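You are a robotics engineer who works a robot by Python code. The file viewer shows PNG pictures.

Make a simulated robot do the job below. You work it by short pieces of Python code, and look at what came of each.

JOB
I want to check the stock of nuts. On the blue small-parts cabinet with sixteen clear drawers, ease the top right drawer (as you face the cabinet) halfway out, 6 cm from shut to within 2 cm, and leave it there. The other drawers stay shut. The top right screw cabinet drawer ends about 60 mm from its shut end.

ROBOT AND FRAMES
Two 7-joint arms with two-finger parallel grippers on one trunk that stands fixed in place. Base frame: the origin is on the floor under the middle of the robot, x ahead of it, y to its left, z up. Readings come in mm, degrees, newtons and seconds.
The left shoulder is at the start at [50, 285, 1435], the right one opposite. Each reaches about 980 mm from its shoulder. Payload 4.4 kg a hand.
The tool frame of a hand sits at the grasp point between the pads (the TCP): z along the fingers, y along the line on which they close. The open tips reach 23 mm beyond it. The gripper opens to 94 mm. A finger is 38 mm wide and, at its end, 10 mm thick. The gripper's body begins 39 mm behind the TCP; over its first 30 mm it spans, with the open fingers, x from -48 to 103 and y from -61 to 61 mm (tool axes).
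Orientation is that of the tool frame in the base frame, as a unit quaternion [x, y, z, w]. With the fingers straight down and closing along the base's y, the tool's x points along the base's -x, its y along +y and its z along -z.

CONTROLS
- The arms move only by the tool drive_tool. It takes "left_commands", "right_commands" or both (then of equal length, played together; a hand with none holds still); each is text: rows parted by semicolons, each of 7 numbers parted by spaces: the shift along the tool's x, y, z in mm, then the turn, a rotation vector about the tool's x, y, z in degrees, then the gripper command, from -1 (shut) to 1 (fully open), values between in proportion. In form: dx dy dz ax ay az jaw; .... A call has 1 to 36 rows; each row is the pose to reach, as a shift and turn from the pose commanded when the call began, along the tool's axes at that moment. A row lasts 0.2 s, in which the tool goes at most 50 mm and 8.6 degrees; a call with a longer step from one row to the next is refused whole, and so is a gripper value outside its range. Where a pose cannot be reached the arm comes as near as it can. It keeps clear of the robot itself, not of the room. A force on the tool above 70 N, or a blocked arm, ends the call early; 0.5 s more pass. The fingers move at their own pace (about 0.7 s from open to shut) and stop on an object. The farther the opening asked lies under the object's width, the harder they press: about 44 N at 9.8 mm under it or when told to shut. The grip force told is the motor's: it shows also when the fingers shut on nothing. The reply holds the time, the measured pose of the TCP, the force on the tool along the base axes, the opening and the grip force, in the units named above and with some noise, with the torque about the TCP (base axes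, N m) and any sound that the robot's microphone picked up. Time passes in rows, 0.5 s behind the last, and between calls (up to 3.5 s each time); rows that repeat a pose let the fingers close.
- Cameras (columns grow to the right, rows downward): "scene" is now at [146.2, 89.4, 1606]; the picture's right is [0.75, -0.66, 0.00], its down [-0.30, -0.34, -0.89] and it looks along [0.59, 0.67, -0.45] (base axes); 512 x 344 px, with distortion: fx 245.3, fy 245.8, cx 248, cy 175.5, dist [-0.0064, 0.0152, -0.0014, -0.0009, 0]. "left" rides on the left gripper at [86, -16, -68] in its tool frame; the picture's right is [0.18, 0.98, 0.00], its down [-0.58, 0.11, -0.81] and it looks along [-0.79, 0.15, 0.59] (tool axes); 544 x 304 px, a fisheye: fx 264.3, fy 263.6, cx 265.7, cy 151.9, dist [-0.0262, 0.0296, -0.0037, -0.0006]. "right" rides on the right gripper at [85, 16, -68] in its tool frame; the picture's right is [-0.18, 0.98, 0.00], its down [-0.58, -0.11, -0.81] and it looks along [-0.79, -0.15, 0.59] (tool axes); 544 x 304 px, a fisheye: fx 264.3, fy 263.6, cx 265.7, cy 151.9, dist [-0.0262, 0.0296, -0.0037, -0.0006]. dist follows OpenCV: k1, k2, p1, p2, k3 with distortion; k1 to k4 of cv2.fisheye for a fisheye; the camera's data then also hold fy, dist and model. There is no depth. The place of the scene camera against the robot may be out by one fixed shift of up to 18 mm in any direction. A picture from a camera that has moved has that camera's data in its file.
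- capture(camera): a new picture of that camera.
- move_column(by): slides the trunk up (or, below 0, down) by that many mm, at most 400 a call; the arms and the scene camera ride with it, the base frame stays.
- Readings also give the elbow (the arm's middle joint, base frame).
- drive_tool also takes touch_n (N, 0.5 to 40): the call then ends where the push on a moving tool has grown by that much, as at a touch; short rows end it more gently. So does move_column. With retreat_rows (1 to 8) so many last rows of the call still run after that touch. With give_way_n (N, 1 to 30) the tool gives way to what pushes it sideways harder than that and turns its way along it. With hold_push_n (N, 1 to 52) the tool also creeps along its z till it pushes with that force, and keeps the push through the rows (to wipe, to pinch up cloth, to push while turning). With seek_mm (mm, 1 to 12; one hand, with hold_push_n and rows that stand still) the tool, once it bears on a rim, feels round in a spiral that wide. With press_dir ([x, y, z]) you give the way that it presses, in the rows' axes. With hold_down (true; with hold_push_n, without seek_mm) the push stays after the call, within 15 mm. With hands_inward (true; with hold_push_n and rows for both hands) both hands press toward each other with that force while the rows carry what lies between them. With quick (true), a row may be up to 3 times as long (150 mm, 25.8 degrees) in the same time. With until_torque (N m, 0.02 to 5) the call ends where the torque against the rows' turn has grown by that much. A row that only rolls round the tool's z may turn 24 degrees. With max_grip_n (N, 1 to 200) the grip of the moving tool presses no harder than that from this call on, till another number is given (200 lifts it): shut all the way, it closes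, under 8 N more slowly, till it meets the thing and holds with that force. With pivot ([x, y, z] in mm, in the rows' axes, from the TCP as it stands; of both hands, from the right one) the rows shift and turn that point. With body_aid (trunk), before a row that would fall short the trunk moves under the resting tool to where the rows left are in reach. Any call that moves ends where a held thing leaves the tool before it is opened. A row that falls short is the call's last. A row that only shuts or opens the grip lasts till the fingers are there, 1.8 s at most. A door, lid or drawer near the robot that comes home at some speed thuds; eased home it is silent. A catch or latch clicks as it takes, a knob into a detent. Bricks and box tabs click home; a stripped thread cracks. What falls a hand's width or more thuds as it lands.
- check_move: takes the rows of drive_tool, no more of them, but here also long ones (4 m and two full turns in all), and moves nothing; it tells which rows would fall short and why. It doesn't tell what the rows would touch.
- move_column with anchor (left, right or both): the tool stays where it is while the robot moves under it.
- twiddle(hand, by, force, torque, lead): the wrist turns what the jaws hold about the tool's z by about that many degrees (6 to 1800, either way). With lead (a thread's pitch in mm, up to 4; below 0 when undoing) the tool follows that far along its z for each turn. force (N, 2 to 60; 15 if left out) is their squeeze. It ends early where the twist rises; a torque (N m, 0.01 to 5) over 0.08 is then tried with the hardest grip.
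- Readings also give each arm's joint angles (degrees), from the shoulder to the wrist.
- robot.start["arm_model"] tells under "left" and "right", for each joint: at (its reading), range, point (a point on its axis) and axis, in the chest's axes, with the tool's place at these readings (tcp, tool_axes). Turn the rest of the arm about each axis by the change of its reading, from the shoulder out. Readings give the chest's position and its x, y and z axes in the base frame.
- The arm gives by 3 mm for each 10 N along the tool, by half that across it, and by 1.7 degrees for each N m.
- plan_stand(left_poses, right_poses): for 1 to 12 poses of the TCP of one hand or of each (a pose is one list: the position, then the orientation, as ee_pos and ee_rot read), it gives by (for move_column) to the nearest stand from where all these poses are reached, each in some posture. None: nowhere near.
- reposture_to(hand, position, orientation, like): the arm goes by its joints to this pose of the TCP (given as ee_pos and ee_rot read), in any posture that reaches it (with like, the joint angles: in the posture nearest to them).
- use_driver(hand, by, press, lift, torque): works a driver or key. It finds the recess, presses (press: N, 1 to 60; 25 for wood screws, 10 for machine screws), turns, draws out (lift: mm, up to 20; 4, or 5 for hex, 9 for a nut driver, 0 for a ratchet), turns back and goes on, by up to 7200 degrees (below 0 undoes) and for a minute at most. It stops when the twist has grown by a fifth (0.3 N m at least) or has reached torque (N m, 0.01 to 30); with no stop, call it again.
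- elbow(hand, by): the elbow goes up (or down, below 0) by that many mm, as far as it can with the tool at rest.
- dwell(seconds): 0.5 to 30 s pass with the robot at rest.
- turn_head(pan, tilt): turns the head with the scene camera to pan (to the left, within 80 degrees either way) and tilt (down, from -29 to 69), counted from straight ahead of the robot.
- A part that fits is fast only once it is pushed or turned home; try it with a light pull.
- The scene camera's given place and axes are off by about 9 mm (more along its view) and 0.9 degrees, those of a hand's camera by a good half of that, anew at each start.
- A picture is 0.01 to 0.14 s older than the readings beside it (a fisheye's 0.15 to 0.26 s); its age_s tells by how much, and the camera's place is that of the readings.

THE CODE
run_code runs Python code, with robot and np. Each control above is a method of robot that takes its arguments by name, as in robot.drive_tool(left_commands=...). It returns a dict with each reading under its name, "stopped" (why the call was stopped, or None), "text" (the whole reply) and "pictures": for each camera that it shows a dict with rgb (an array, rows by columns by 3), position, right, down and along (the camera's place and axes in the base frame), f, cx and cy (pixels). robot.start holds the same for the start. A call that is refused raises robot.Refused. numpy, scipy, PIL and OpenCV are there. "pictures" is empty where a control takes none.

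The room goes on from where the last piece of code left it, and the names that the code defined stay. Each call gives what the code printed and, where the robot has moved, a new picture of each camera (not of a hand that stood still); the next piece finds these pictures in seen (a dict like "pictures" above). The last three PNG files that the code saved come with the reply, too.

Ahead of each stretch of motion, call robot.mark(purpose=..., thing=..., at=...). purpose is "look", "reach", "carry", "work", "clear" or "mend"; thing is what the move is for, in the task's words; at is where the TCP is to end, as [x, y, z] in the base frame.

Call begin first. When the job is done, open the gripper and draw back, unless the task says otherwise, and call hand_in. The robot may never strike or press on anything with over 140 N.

Request:
begin()

```text
The code runs in /workdir/runs/start0.
t: 0.0
left_ee_pos: [353.6, 496.6, 1546.4]
left_ee_rot: [0.0, 1.0, 0.0, 0.0]
left_force: [0.0, -0.2, 0.0]
left_moment: [0.0, -0.01, 0.02]
left_grip_width: 94.0
left_gripper_force: 0.1
left_joint angles: [21.0, 114.4, 6.9, 117.4, 124.6, -103.3, 28.4]
left_elbow: [3.7, 666.9, 1605.3]
right_ee_pos: [423.7, 81.8, 1624.8]
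right_ee_rot: [0.0, 1.0, 0.0, 0.0]
right_force: [0.0, 0.0, 0.1]
right_moment: [0.04, 0.05, 0.02]
right_grip_width: 94.0
right_gripper_force: 0.1
right_joint angles: [124.1, 4.7, -78.7, 85.0, -56.2, 104.7, -91.7]
right_elbow: [397.3, -297.0, 1672.2]
trunk travel left (down, up): [-514.0, 49.0]
chest position: [-0.4, -0.2, 1435.1]
chest axes: [[1.0, 0.0, 0.0], [0.0, 1.0, 0.0], [0.0, 0.0, 1.0]]
head pan, tilt: [48.6, 26.6]
at 0 s; pictures: scene, right, left
```

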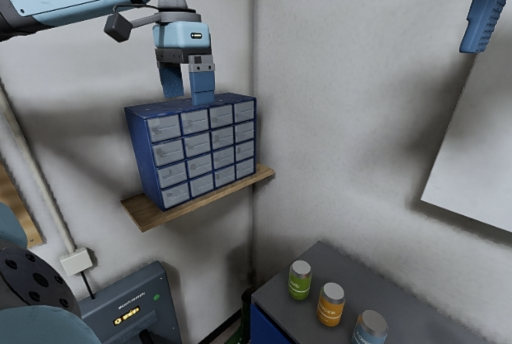

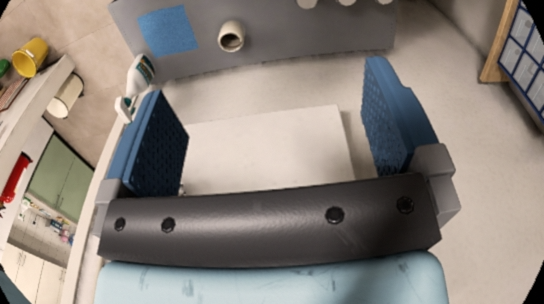

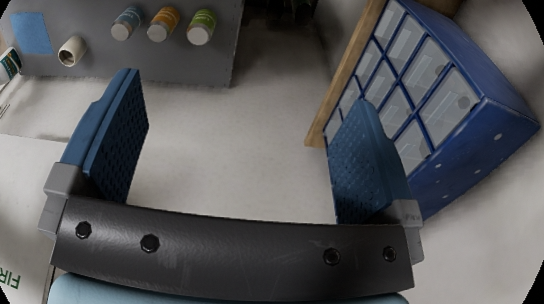

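```python
import cv2, json
from PIL import Image
S=robot.start
print(S.keys())
for k,p in S['pictures'].items():
    print(k,{a:(b if a!='rgb' else b.shape) for a,b in p.items()})
print(S['arm_model'])
def save(p,name,box=None,s=3):
    im=p['rgb']
    if box: im=im[box[1]:box[3],box[0]:box[2]]
    im=cv2.resize(np.ascontiguousarray(im),None,fx=s,fy=s,interpolation=cv2.INTER_CUBIC)
    Image.fromarray(im).save(name)
save(S['pictures']['scene'],'a.png',(100,70,300,240),6)
save(S['pictures']['left'],'b.png',(280,0,544,240),5)
save(S['pictures']['right'],'c.png',(440,0,544,150),6)
```

```text
dict_keys(['stopped', 'text', 't', 'left_ee_pos', 'left_ee_rot', 'left_force', 'left_moment', 'left_grip_width', 'left_gripper_force', 'left_joint angles', 'left_elbow', 'right_ee_pos', 'right_ee_rot', 'right_force', 'right_moment', 'right_grip_width', 'right_gripper_force', 'right_joint angles', 'right_elbow', 'trunk travel left (down, up)', 'chest position', 'chest axes', 'head pan, tilt', 'pictures', 'arm_model'])
scene {'position': array([ 146.2,   89.4, 1606. ]), 'right': array([ 0.7499, -0.6615,  0.    ]), 'down': array([-0.2962, -0.3358, -0.8942]), 'along': array([ 0.5915,  0.6705, -0.4477]), 'f': 245.3, 'cx': 248.0, 'cy': 175.5, 'fy': 245.8, 'dist': array([-0.0064,  0.0152, -0.0014, -0.0009,  0.    ]), 'model': 'radial', 'age_s': 0.026, 'rgb': (344, 512, 3)}
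right {'position': array([ 341. ,   99.2, 1694. ]), 'right': array([1.823e-01, 9.832e-01, 1.000e-04]), 'down': array([ 0.5811, -0.1079,  0.8066]), 'along': array([ 0.7931, -0.1471, -0.591 ]), 'f': 264.3, 'cx': 265.7, 'cy': 151.9, 'fy': 263.6, 'dist': array([-0.0262,  0.0296, -0.0037, -0.0006]), 'model': 'fisheye', 'age_s': 0.208, 'rgb': (304, 544, 3)}
left {'position': array([ 267.6,  480.3, 1614.7]), 'right': array([-1.843e-01,  9.829e-01, -8.000e-04]), 'down': array([0.5819, 0.1098, 0.8059]), 'along': array([ 0.7921,  0.1481, -0.5921]), 'f': 264.3, 'cx': 265.7, 'cy': 151.9, 'fy': 263.6, 'dist': array([-0.0262,  0.0296, -0.0037, -0.0006]), 'model': 'fisheye', 'age_s': 0.196, 'rgb': (304, 544, 3)}
{'left': {'at': [21.03, 114.42, 6.89, 117.35, 124.64, -103.26, 28.37], 'range': [[-66.0, 170.0], [-23.0, 147.0], [-147.0, 147.0], [2.0, 144.0], [-164.0, 164.0], [-115.0, 115.0], [-172.0, 172.0]], 'point': [[50.0, 209.4, 0.0], [50.0, 285.0, 0.0], [31.3, 399.7, 48.6], [5.4, 666.4, 171.2], [120.6, 623.0, 211.7], [353.5, 497.2, 274.1], [353.5, 497.2, 219.1]], 'axis': [[0.0, -1.0, 0.0], [0.9334, 0.0, 0.3588], [0.1483, -0.9105, -0.3859], [0.4362, 0.4104, -0.8008], [-0.8564, 0.4624, -0.2296], [-0.4751, -0.8799, 0.0], [-0.0001, 0.0001, 1.0]], 'slides': [False, False, False, False, False, False, False], 'tcp': [353.6, 497.2, 112.1], 'tool_axes': [[-1.0, 0.0, -0.0001], [0.0, 1.0, -0.0001], [0.0001, -0.0001, -1.0]]}, 'right': {'at': [124.08, 4.69, -78.72, 84.98, -56.19, 104.73, -91.74], 'range': [[-66.0, 170.0], [-23.0, 147.0], [-147.0, 147.0], [2.0, 144.0], [-164.0, 164.0], [-115.0, 115.0], [-172.0, 172.0]], 'point': [[50.0, -209.4, 0.0], [50.0, -285.0, 0.0], [154.0, -295.3, 70.4], [395.9, -299.8, 238.7], [416.1, -179.4, 282.1], [424.1, 83.5, 351.4], [424.1, 83.5, 296.4]], 'axis': [[0.0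, -1.0, 0.0], [0.5603, 0.0, -0.8283], [0.8255, -0.0817, 0.5584], [-0.5627, -0.195, 0.8033], [0.0292, 0.9665, 0.255], [-0.9995, 0.0302, -0.0002], [0.0002, 0.0007, -1.0]], 'slides': [False, False, False, False, False, False, False], 'tcp': [424.1, 83.6, 189.4], 'tool_axes': [[-1.0, -0.0001, -0.0002], [-0.0001, 1.0, 0.0007], [0.0002, 0.0007, -1.0]]}}
at 0 s; pictures: a.png, b.png, c.png
```

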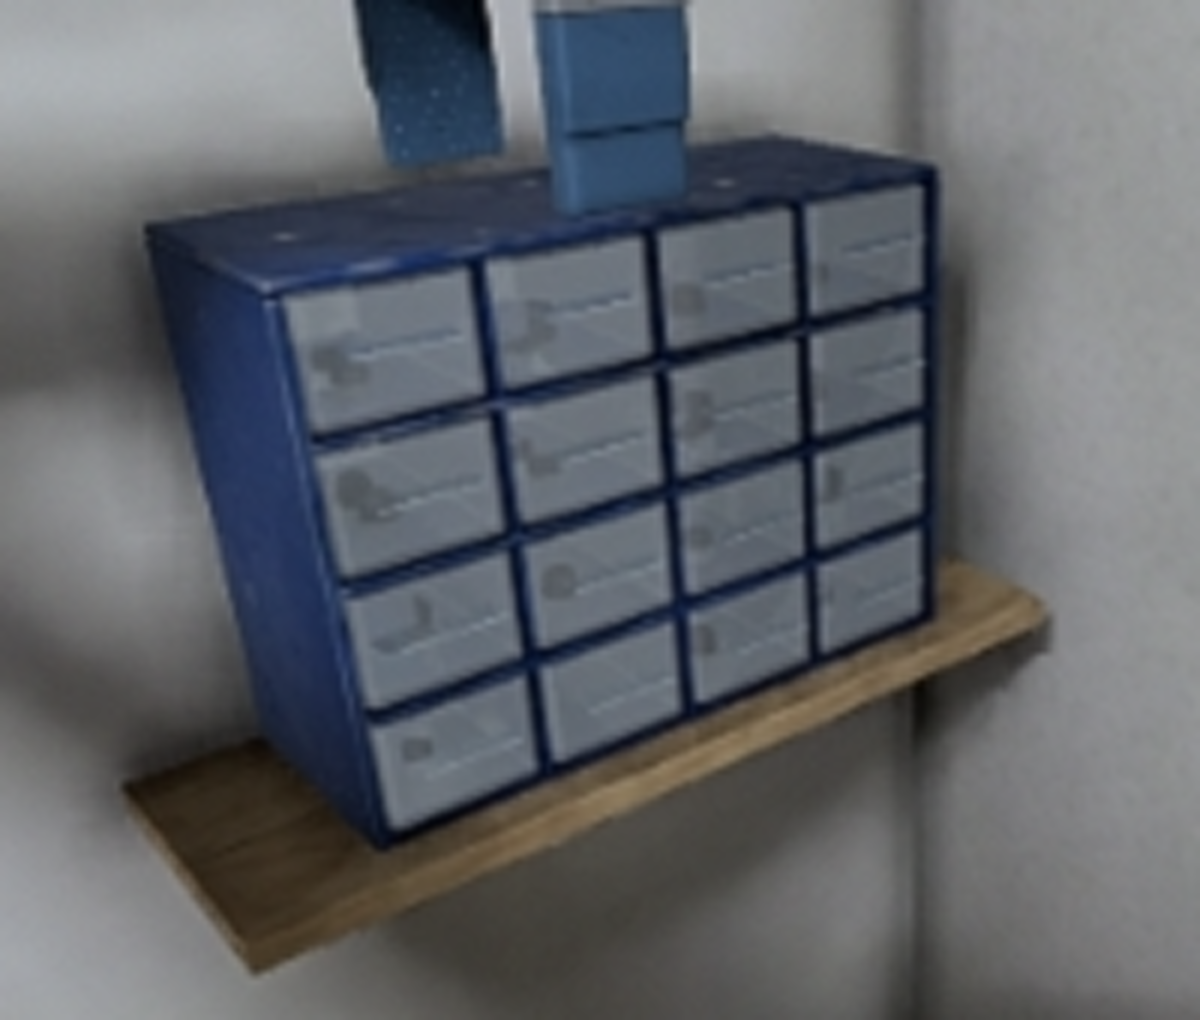

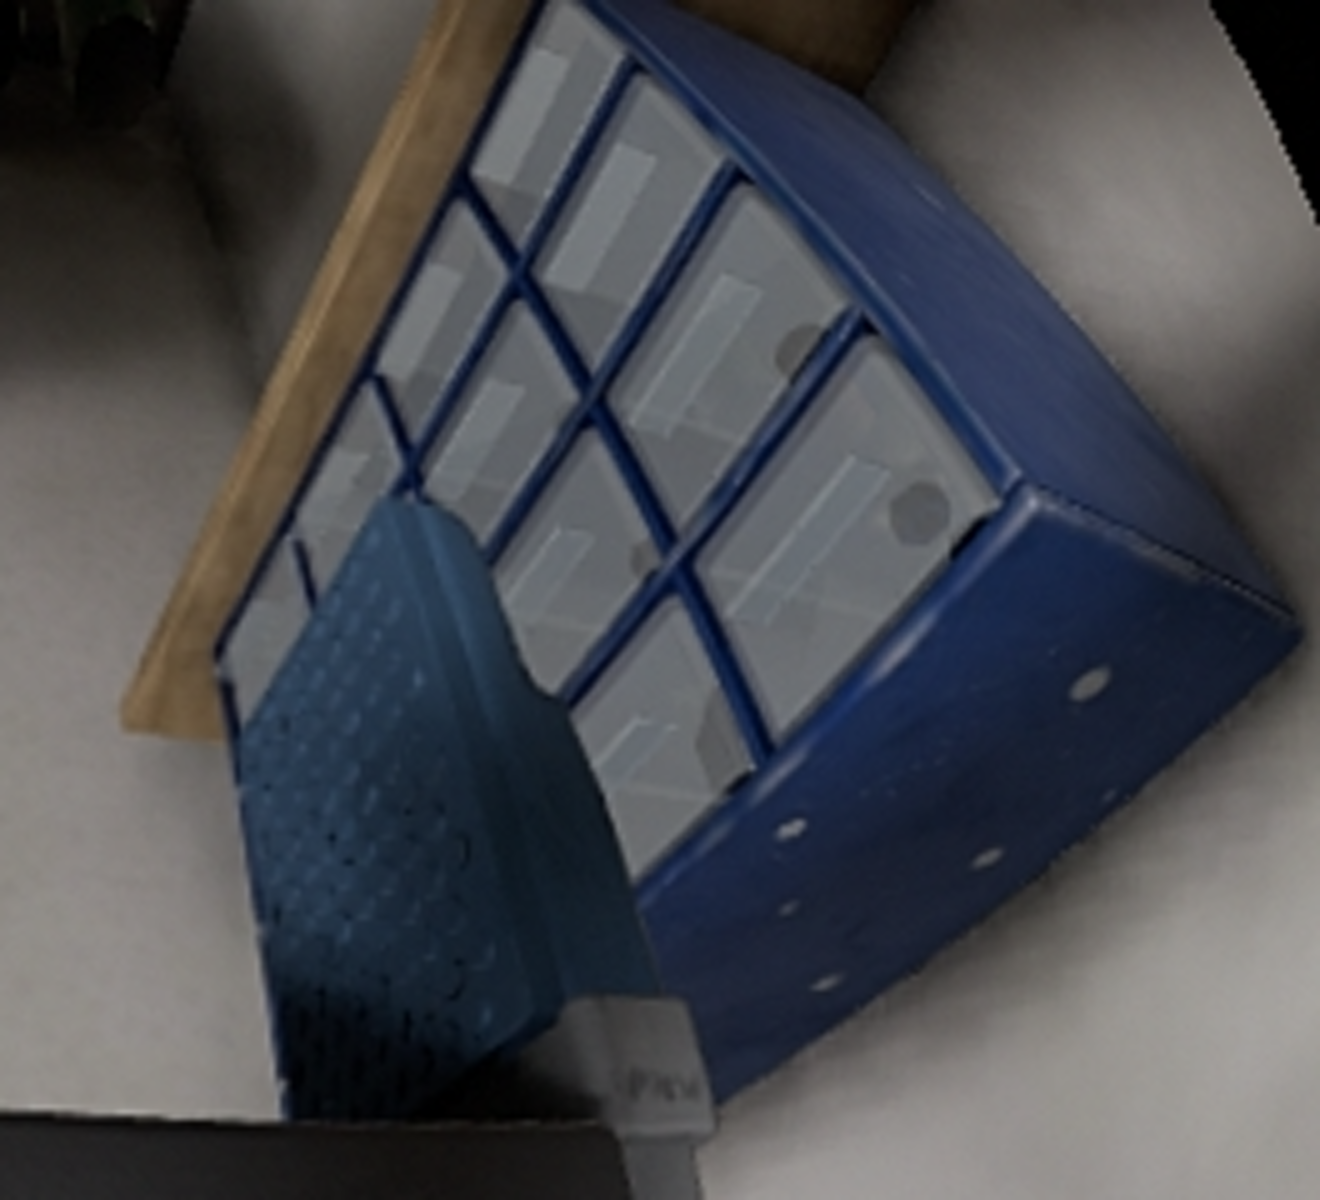

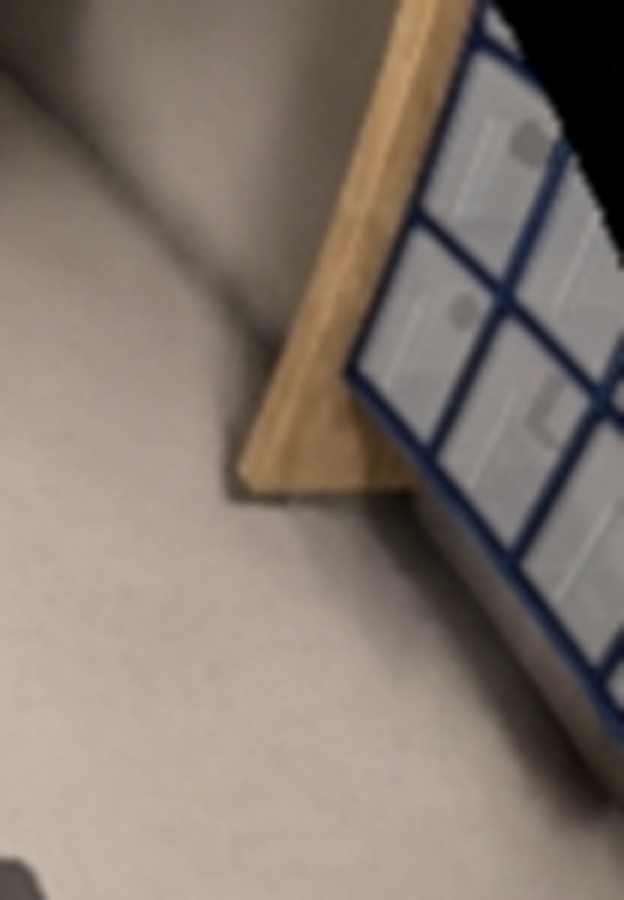

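```python
from scipy.optimize import least_squares
from scipy.spatial.transform import Rotation as Rot
def camR(p): 
    M=np.array([p['right'],p['down'],p['along']]); u,s,vt=np.linalg.svd(M); return u@vt
def K(p): return np.array([[p['f'],0,p['cx']],[0,p['fy'],p['cy']],[0,0,1.]])
def proj(p,X,dr=np.zeros(3),dt=np.zeros(3)):
    X=np.atleast_2d(X).astype(float)
    Xc=(X-p['position'])@camR(p).T
    Xc=Rot.from_rotvec(dr).apply(Xc-dt)
    if p['model']=='fisheye':
        r=np.hypot(Xc[:,0],Xc[:,1]); th=np.arctan2(r,Xc[:,2]); k=p['dist']
        td=th*(1+k[0]*th**2+k[1]*th**4+k[2]*th**6+k[3]*th**8)
        return np.c_[p['f']*td*Xc[:,0]/r+p['cx'],p['fy']*td*Xc[:,1]/r+p['cy']]
    return cv2.projectPoints(Xc,np.zeros(3),np.zeros(3),K(p),np.array(p['dist'],float))[0][:,0]
def ray(p,uv):
    uv=np.array(uv,float).reshape(-1,1,2)
    if p['model']=='fisheye': n=cv2.fisheye.undistortPoints(uv,K(p),np.array(p['dist'],float))
    else: n=cv2.undistortPoints(uv,K(p),np.array(p['dist'],float))
    d=np.c_[n[:,0],np.ones(len(n))]@camR(p)
    return d/np.linalg.norm(d,axis=1)[:,None]
def unz(xy,off,s): return (np.array(xy,float)+.5)/s-.5+np.array(off)
P0=S['pictures']
obs={'scene':({(1,1):(497,403),(2,1):(660,362),(3,1):(803,327),(1,2):(516,540),(2,2):(672,493),(3,2):(808,452),(1,3):(532,663),(2,3):(682,608),(3,3):(812,560),(0,0):(274,293),(4,0):(932,174),(0,4):(387,843),(4,4):(930,618)},(100,70),6),
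'left':({(0,0):(1018,488),(1,1):(678,562),(1,2):(594,397),(1,3):(520,272),(2,3):(413,470),(4,4):(219,655)},(280,0),5),
'right':({(4,4):(351,373),(3,3):(505,298),(3,2):(603,402)},(440,0),6)}
def node(q,i,j):
    u=np.array([np.cos(q[3]),np.sin(q[3]),0]); return q[:3]+u*q[4]*i-np.array([0,0,q[5]*j])
def res(q):
    r=[]
    for n,(k,(o,off,s)) in enumerate(obs.items()):
        dr=q[6+6*n:9+6*n]; dt=q[9+6*n:12+6*n]
        for ij,xy in o.items():
            r+=list((proj(P0[k],node(q,*ij),dr,dt)[0]-unz(xy,off,s))/0.5)
        sc=1 if k=='scene' else .55
        r+=list(dr/np.radians(.55*sc))+list(dt/(6*sc))
    return np.array(r)
f=least_squares(res,np.r_[330,700,1500,0,90,60,np.zeros(18)],x_scale='jac')
q=f.x; print(q[:6],np.degrees(q[3])); print(q[6:].reshape(3,6).round(3)); print(f.fun.round(1))
print(np.sqrt(np.diag(np.linalg.inv(f.jac.T@f.jac)))[:6])
print(node(q,3.5,.5))
def avg(cam,n=8):
    ps=[robot.capture(camera=cam)['pictures'][cam] for _ in range(n)]
    p=dict(ps[-1]); p['rgb']=np.mean([x['rgb'].astype(float) for x in ps],0).round().astype(np.uint8)
    for k in ('position','right','down','along'): p[k]=np.mean([x[k] for x in ps],0)
    return p
A0={k:avg(k) for k in ('scene','left','right')}
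save(A0['scene'],'a.png',None,3)
save(A0['scene'],'b.png',(205,85,275,155),14)
save(A0['left'],'c.png',(350,0,500,170),8)
```

```text
[3.49594373e+02 7.13137549e+02 1.45551462e+03 2.31893863e-03
 9.31565936e+01 6.89335942e+01] 0.13286539653531948
[[ 1.000e-02  3.000e-03 -1.100e-02 -3.561e+00  2.725e+00 -4.115e+00]
 [-9.000e-03 -1.000e-03  0.000e+00 -1.122e+00  3.100e-01  1.555e+00]
 [-0.000e+00 -3.000e-03 -2.000e-03  1.248e+00  6.500e-01 -5.500e-01]]
[-0.   0.4  0.8  0.7  0.7  0.8 -0.1 -0.5  0.3 -0.7  0.5 -0.9  0.2 -0.4
  0.2 -0.1  0.6  0.1 -1.  -0.1 -0.8  1.1 -1.1  0.2 -0.2 -0.3  1.1  0.3
 -1.1 -0.6  0.5 -0.7  0.9  0.9 -0.8 -1.3 -0.9  0.2 -0.1  0.5 -0.3  0.2
  1.3 -1.  -1.6 -0.2  0.  -0.3  0.1  0.5  0.3 -0.4  0.3  0.6 -0.3 -0.2
 -0.1 -0.5 -0.4  0.4  0.2 -0.2]
[3.08518662e+00 7.02931530e+00 4.03210794e+00 6.85969448e-03
 1.56872301e+00 1.16153879e+00]
[ 675.64157388  713.89363375 1421.04782743]
at 0 s; pictures: a.png, b.png, c.png
```

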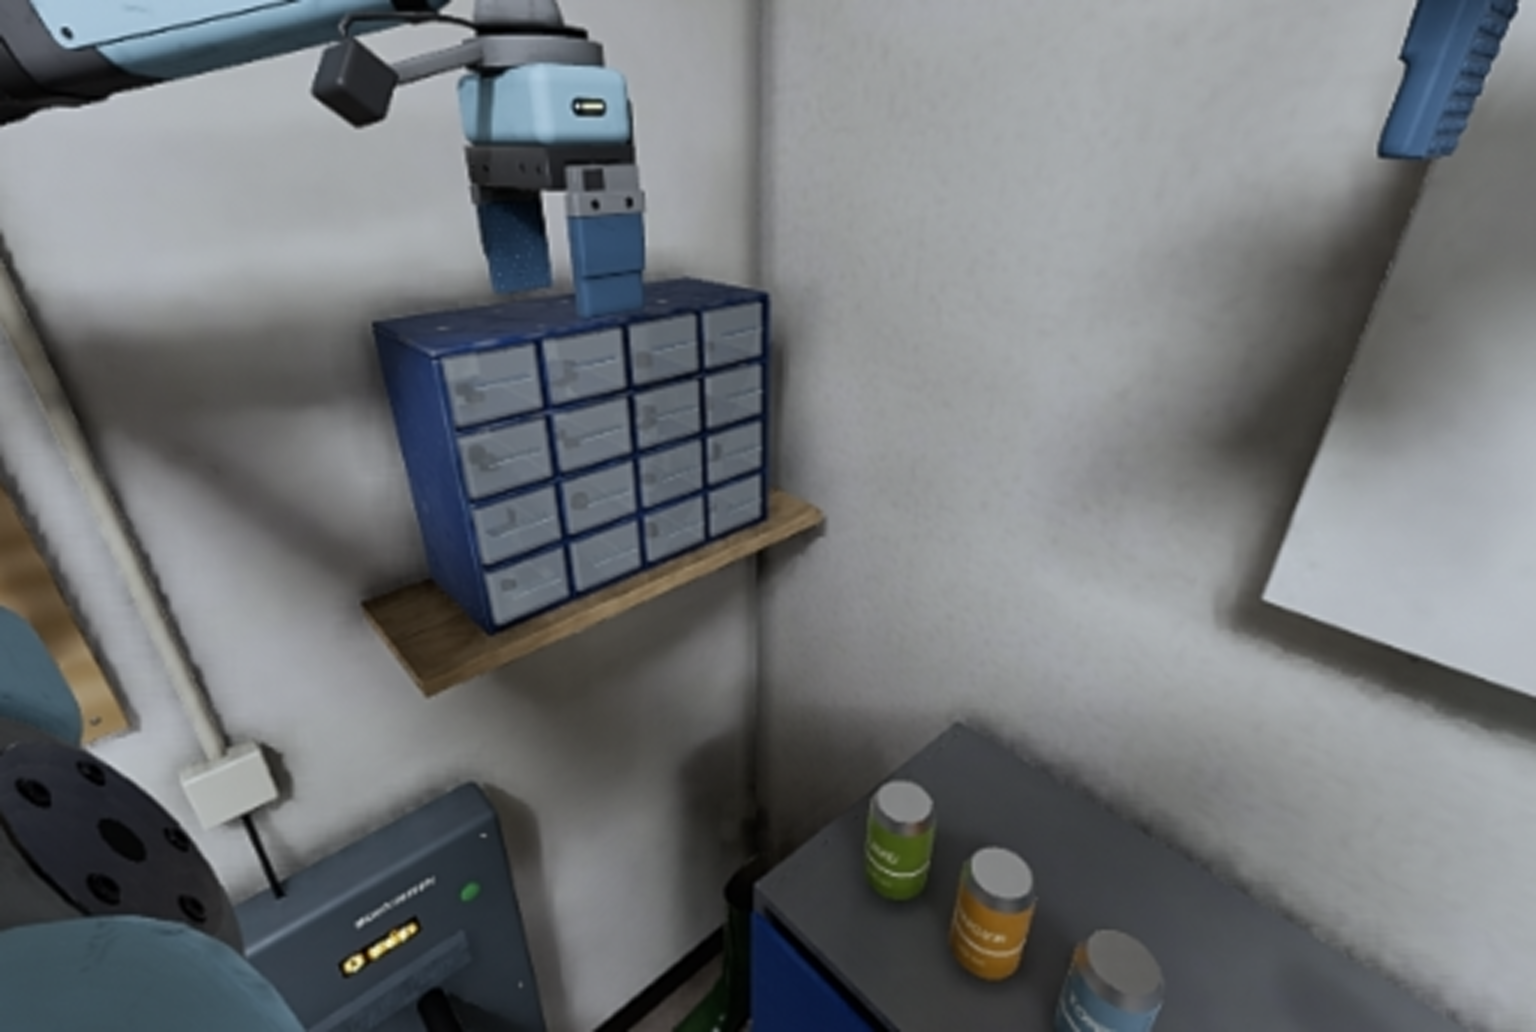

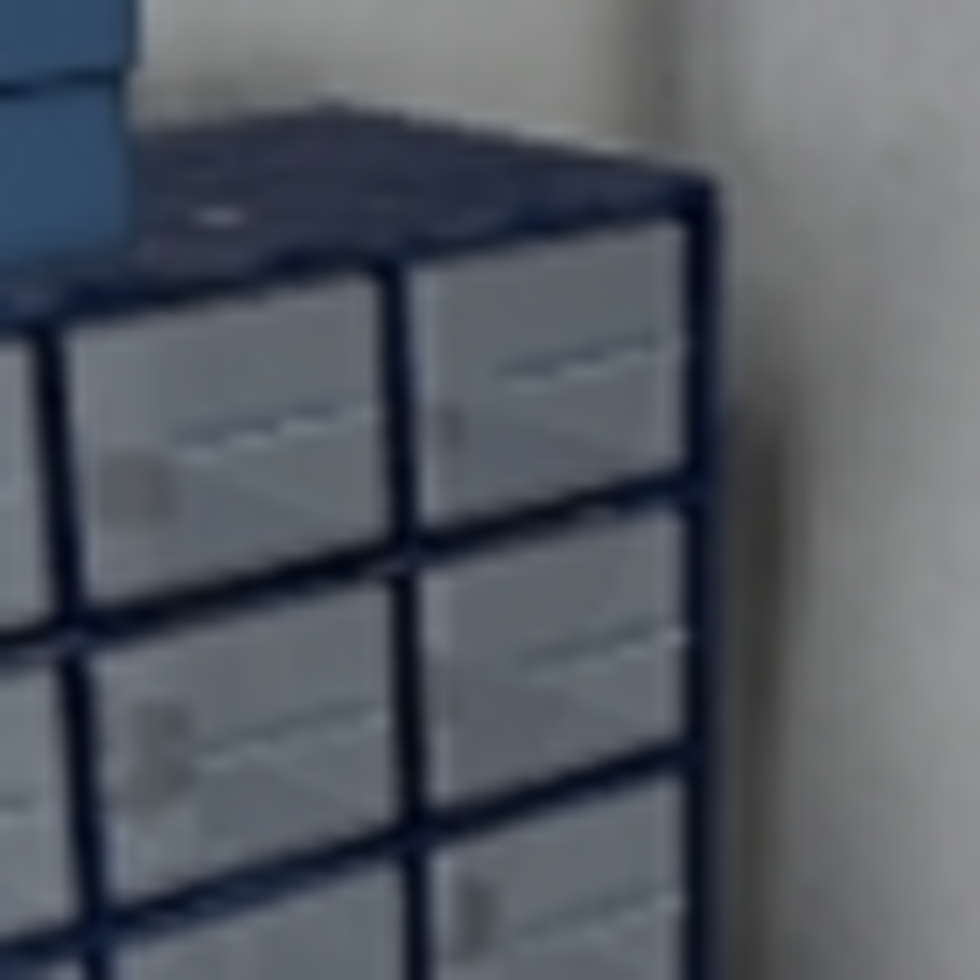

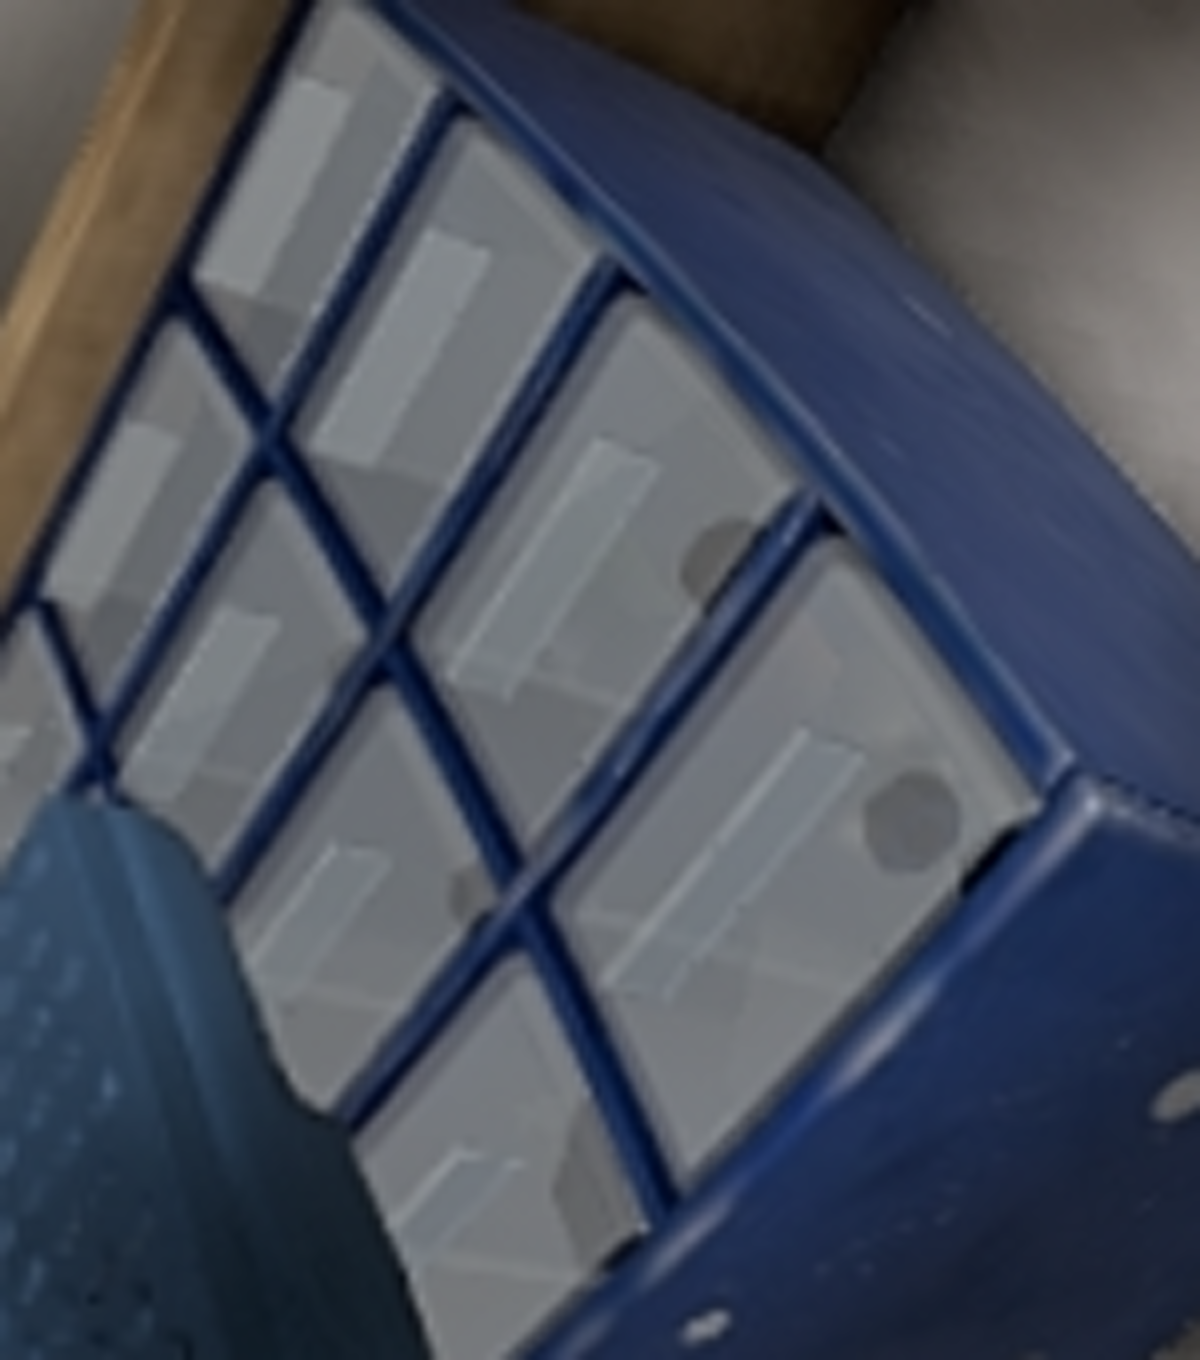

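```python
def corr(p,dr,dt):
    p=dict(p); R=camR(p); p['position']=p['position']+dt@R
    R2=Rot.from_rotvec(dr).as_matrix()@R
    p['right'],p['down'],p['along']=R2; return p
C0={k:corr(P0[k],q[6+6*n:9+6*n],q[9+6*n:12+6*n]) for n,k in enumerate(obs)}
def hit(p,uv,ax,val):
    d=ray(p,uv)[0]; return p['position']+d*(val-p['position'][ax])/d[ax]
tabs=[[(803,728),(866,755),(605,982),(668,1000)],[(598,437),(661,462),(449,675),(510,697)],[(430,229),(492,251),(315,447),(375,468)],[(296,76),(352,95),(197,277),(251,297)]]
for j,t in enumerate(tabs):
    u=[unz(x,(350,0),8) for x in t]
    a=hit(C0['left'],u[1],1,q[1]); b=hit(C0['left'],u[3],1,q[1])
    c=node(q,.5,j+.5)
    print((a-c).round(1),(b-c).round(1),(hit(C0['left'],u[0],2,a[2])-c).round(1),(hit(C0['left'],u[2],2,b[2])-c).round(1))
# outer edge in scene
for xy,ij in [((505,384),(3.5,.5)),((685,345),(3.5,.5)),((180,452),(2.5,.5)),((380,408),(2.5,.5))]:
    print((hit(C0['scene'],unz(xy,(205,85),14),1,q[1]-13)-node(q,*ij)).round(1))
bk=hit(C0['scene'],unz((146,228),(100,70),6),2,q[2]+2); print('back',bk)
print('corner',hit(C0['scene'],unz((758,200),(0,0),3),1,bk[1]+5))
zs=node(q,0,4)[2]-2
for xy in [(125,785),(250,945),(1048,602)]: print('shelf',hit(C0['scene'],unz(xy,(100,70),6),2,zs))
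def tri(l):
    A=np.zeros((3,3));b=np.zeros(3)
    for p,uv in l:
        d=ray(p,uv)[0];M=np.eye(3)-np.outer(d,d);A+=M;b+=M@p['position']
    X=np.linalg.solve(A,b); return X,[ (proj(p,X)[0]-uv).round(1) for p,uv in l]
print('board corner',tri([(C0['scene'],(421,199)),(C0['right'],(338,104))]))
print('green can',tri([(C0['scene'],(300.5,267)),(C0['left'],(198,35))]))
print('bench corner',tri([(C0['scene'],(319,240.5)),(C0['left'],(231,87)),(C0['right'],(394,49))]))
save(A0['left'],'a.png',None,3);save(A0['right'],'b.png',None,3)
```

```text
[-22.9  -0.1   4.5] [29.  -0.1  4.8] [-23.3 -14.5   4.5] [ 28.6 -14.4   4.8]
[-23.3  -0.1   3.5] [28.5 -0.1  4. ] [-23.2 -14.2   3.5] [ 27.8 -14.5   4. ]
[-23.7  -0.1   3. ] [27.7 -0.1  3.9] [-23.2 -14.5   3. ] [ 27.4 -14.8   3.9]
[-23.8  -0.1   1.7] [29.9 -0.1  0.7] [-23.3 -14.    1.7] [ 29.4 -14.5   0.7]
[-27.4 -13.8   5.4]
[ 28.8 -13.8   5.8]
[-25.1 -13.5   5.3]
[ 29.3 -13.5   5.8]
back [ 350.8005729   873.9471778  1457.51462451]
corner [ 863.40651334  878.9471778  1544.13471587]
shelf [ 270.94210642  861.38201908 1177.7802479 ]
shelf [ 270.8933479   681.56406852 1177.7802479 ]
shelf [ 797.94361557  679.73680474 1177.7802479 ]
board corner (array([ 720.9547689 ,  179.69463868, 1311.00601852]), [array([-0.8, -0.3]), array([-0.7,  0.1])])
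green can (array([ 587.18802517,  373.11751367, 1043.76394575]), [array([-0.2,  0.2]), array([-0.1,  0.3])])
bench corner (array([846.95175973, 469.31435503, 922.68231134]), [array([-0.3, -0. ]), array([0.1, 1.4]), array([-0.6, -1.1])])
at 0 s; pictures: a.png, b.png
```

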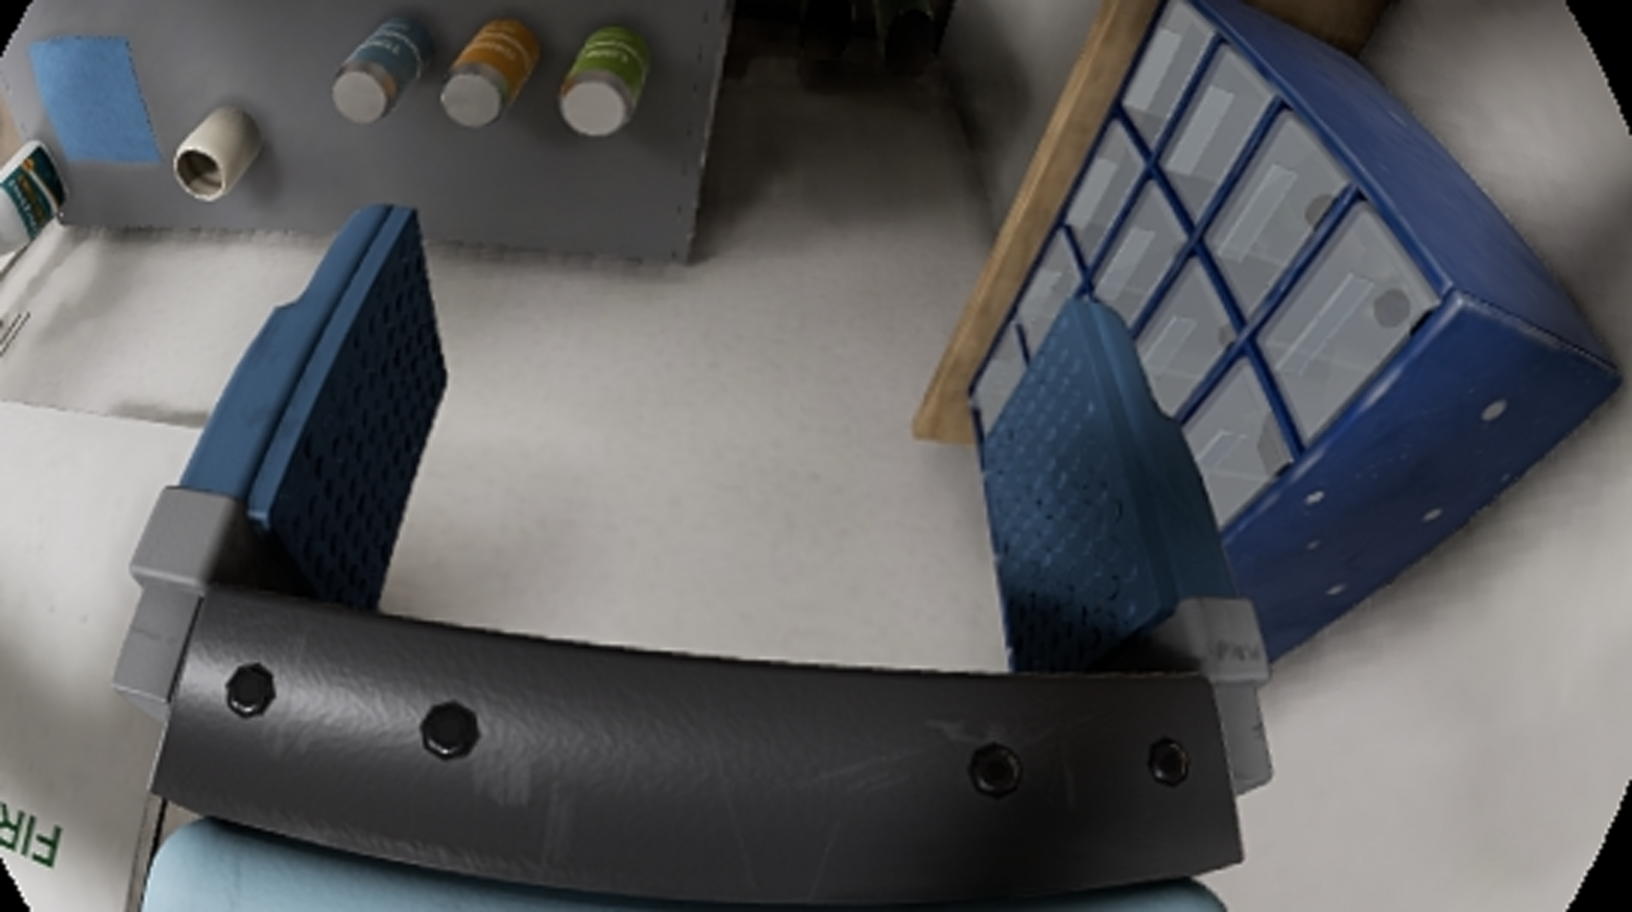

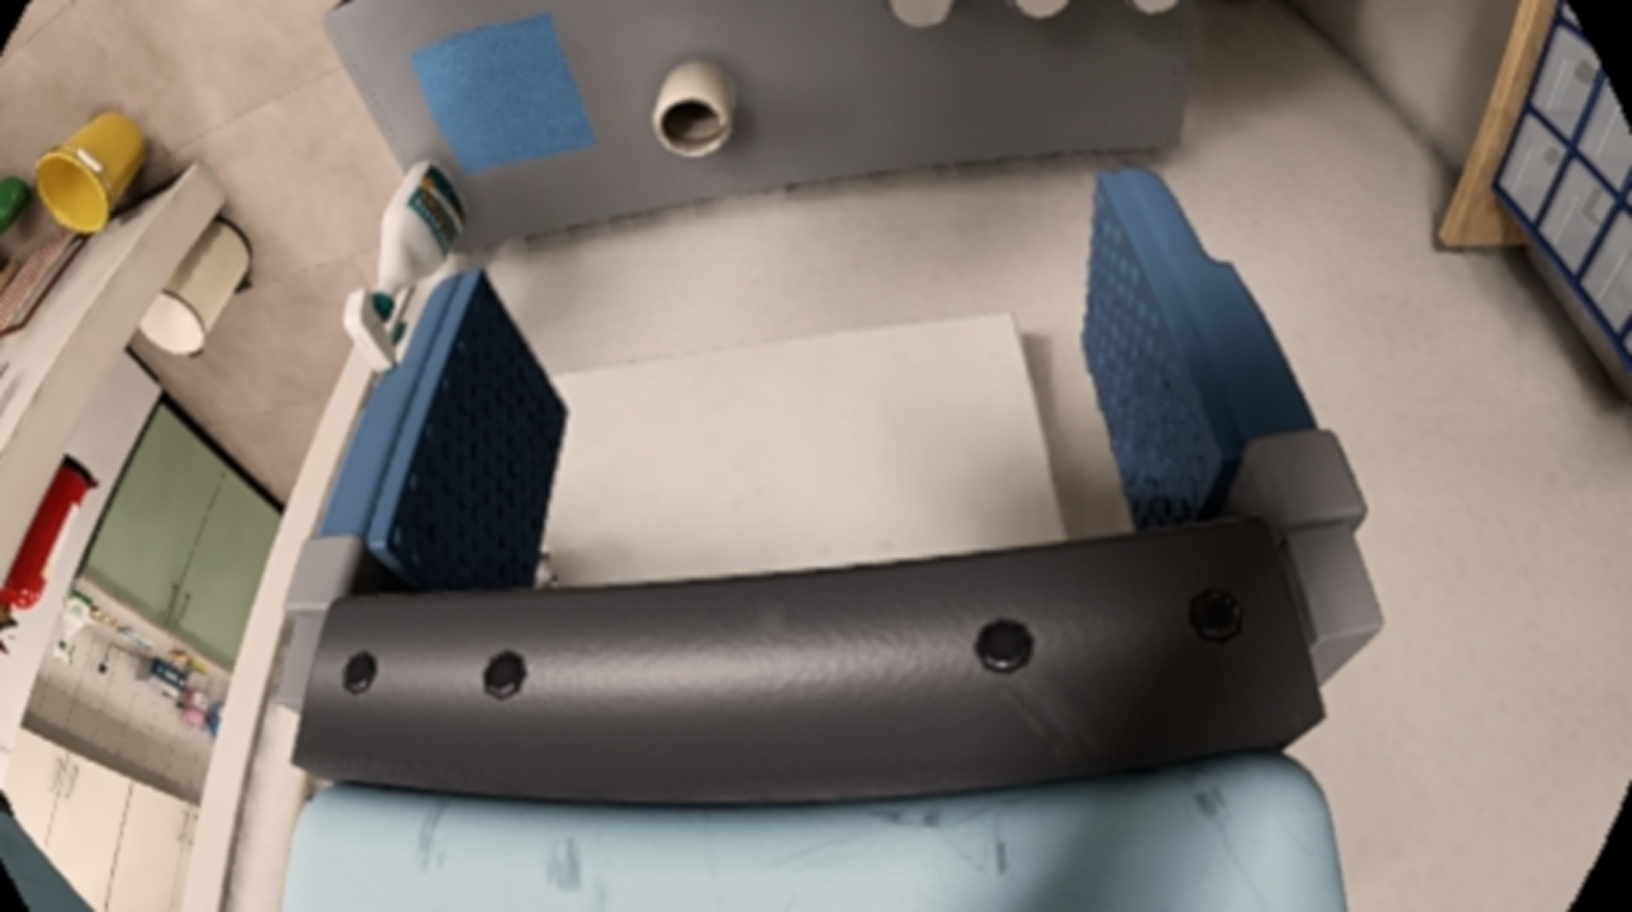

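```python
cmdP=np.array(S['left_ee_pos'],float); cmdR=Rot.from_quat(S['left_ee_rot']); cmdJ=1.0
Rg=Rot.from_matrix(np.array([[-1,0,0],[0,0,1],[0,1,0]]).T)
def jaw(w): return w/47-1
def rows(ps):
    out=[]
    for P,R,j in ps:
        d=cmdR.inv().apply(np.array(P)-cmdP); a=(cmdR.inv()*R).as_rotvec(degrees=True)
        out.append(' '.join('%.3f'%v for v in [*d,*a,j]))
    return '; '.join(out)
def path(P,R,j,n):
    rv=(cmdR.inv()*R).as_rotvec(); o=[]
    for k in range(1,n+1):
        s=.5-.5*np.cos(np.pi*k/n)
        o.append((cmdP+s*(np.array(P)-cmdP),cmdR*Rot.from_rotvec(rv*s),cmdJ+s*(j-cmdJ)))
    return o
pre=np.array([677,632,1425.])
ps=path(pre,Rg,jaw(36),18)
print(robot.check_move(left_commands=rows(ps+[((677,688,1425),Rg,0),((677,628,1425),Rg,0),((677,570,1425),Rg,0)]))['text'])
sh=np.array([50,285,1435.])
def boxd(X,lo,hi): return np.linalg.norm(np.maximum(0,np.maximum(np.array(lo)-X,X-np.array(hi))),axis=-1)
for P,R,j in ps[::2]+[(np.array([677,688,1425]),Rg,0)]:
    W=P-R.apply([0,0,162]); d=np.linalg.norm(W-sh); u=(W-sh)/d
    a=(420**2-400**2+d*d)/(2*d); r=np.sqrt(420**2-a*a)
    e1=np.cross([0,0,1],u); e1/=np.linalg.norm(e1); e2=np.cross(u,e1)
    t=np.radians(np.arange(-90,91,5)); E=sh+a*u+r*(np.cos(t)[:,None]*e1+np.sin(t)[:,None]*e2)
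    dd=boxd(E,(347,700,1178),(725,875,1458)); ds=boxd(E,(270,680,1155),(800,875,1178))
    print(P.round(),W.round(),E[dd.argmin()].round(),dd.min().round(),ds.min().round())
```

```text
every row is in reach
[ 356.  498. 1545.] [ 356.  496. 1707.] [ 283.  619. 1334.] 103.0 167.0
[ 375.  506. 1538.] [ 375.  489. 1699.] [ 276.  625. 1337.] 103.0 165.0
[ 411.  521. 1525.] [ 411.  476. 1680.] [ 279.  622. 1332.] 104.0 160.0
[ 460.  541. 1506.] [ 460.  461. 1647.] [ 269.  631. 1340.] 105.0 153.0
[ 515.  564. 1486.] [ 515.  450. 1600.] [ 265.  636. 1350.] 104.0 146.0
[ 571.  587. 1465.] [ 571.  447. 1545.] [ 267.  638. 1368.] 101.0 142.0
[ 619.  608. 1447.] [ 619.  452. 1492.] [ 274.  640. 1416.] 95.0 142.0
[ 655.  623. 1433.] [ 655.  462. 1450.] [ 292.  628. 1443.] 90.0 146.0
[ 675.  631. 1426.] [ 675.  469. 1428.] [ 304.  620. 1431.] 91.0 149.0
[ 677  688 1425] [ 677.  526. 1425.] [ 291.  629. 1430.] 91.0 144.0
at 0 s; pictures: scene
```

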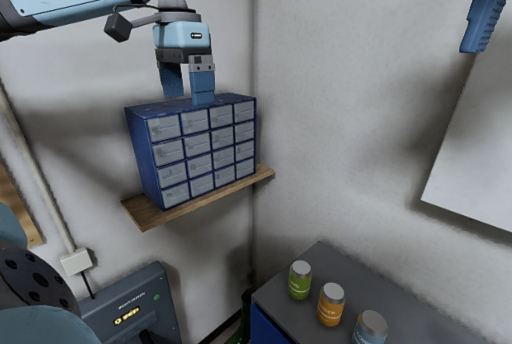

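```python
def go(ps,**kw):
    global cmdP,cmdR,cmdJ
    r=robot.drive_tool(left_commands=rows(ps),**kw)
    print(r['text'])
    if r['stopped'] is None: cmdP,cmdR,cmdJ=np.array(ps[-1][0],float),ps[-1][1],ps[-1][2]
    else: cmdP,cmdR=np.array(r['left_ee_pos'],float),Rot.from_quat(r['left_ee_rot'])
    return r
robot.mark(purpose='reach',thing='top right drawer of the small-parts cabinet',at=pre.tolist())
r=go(path(pre,Rg,jaw(36),18))
A1={k:avg(k) for k in ('scene','left')}
save(A1['left'],'a.png',None,3);save(A1['scene'],'b.png',None,3)
```

```text
t: 4.1
left_ee_pos: [678.6, 633.8, 1426.0]
left_ee_rot: [0.0, 0.706, 0.708, 0.001]
left_force: [-0.6, -0.1, -0.2]
left_moment: [-0.01, 0.03, 0.0]
left_grip_width: 35.8
left_gripper_force: 0.2
left_joint angles: [-53.3, 143.5, 20.9, 79.9, 49.7, -100.3, 32.5]
left_elbow: [336.8, 528.8, 1624.9]
right_ee_pos: [423.7, 82.1, 1624.8]
right_ee_rot: [0.0, 1.0, 0.0, 0.0]
right_force: [-0.1, 0.4, -0.2]
right_moment: [0.0, 0.0, 0.02]
right_grip_width: 94.0
right_gripper_force: 0.0
right_joint angles: [124.0, 4.7, -78.7, 85.1, -56.2, 104.7, -91.7]
right_elbow: [395.5, -299.2, 1674.7]
left joints allow a turn about the tool's z of: [200.0, -150.0]
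trunk travel left (down, up): [-514.0, 49.0]
chest position: [-0.0, 1.0, 1435.4]
chest axes: [[1.0, 0.0, 0.0], [0.0, 1.0, -0.0002], [0.0, 0.0002, 1.0]]
head pan, tilt: [48.6, 26.6]
at 4 s; pictures: scene, left, a.png, b.png
```

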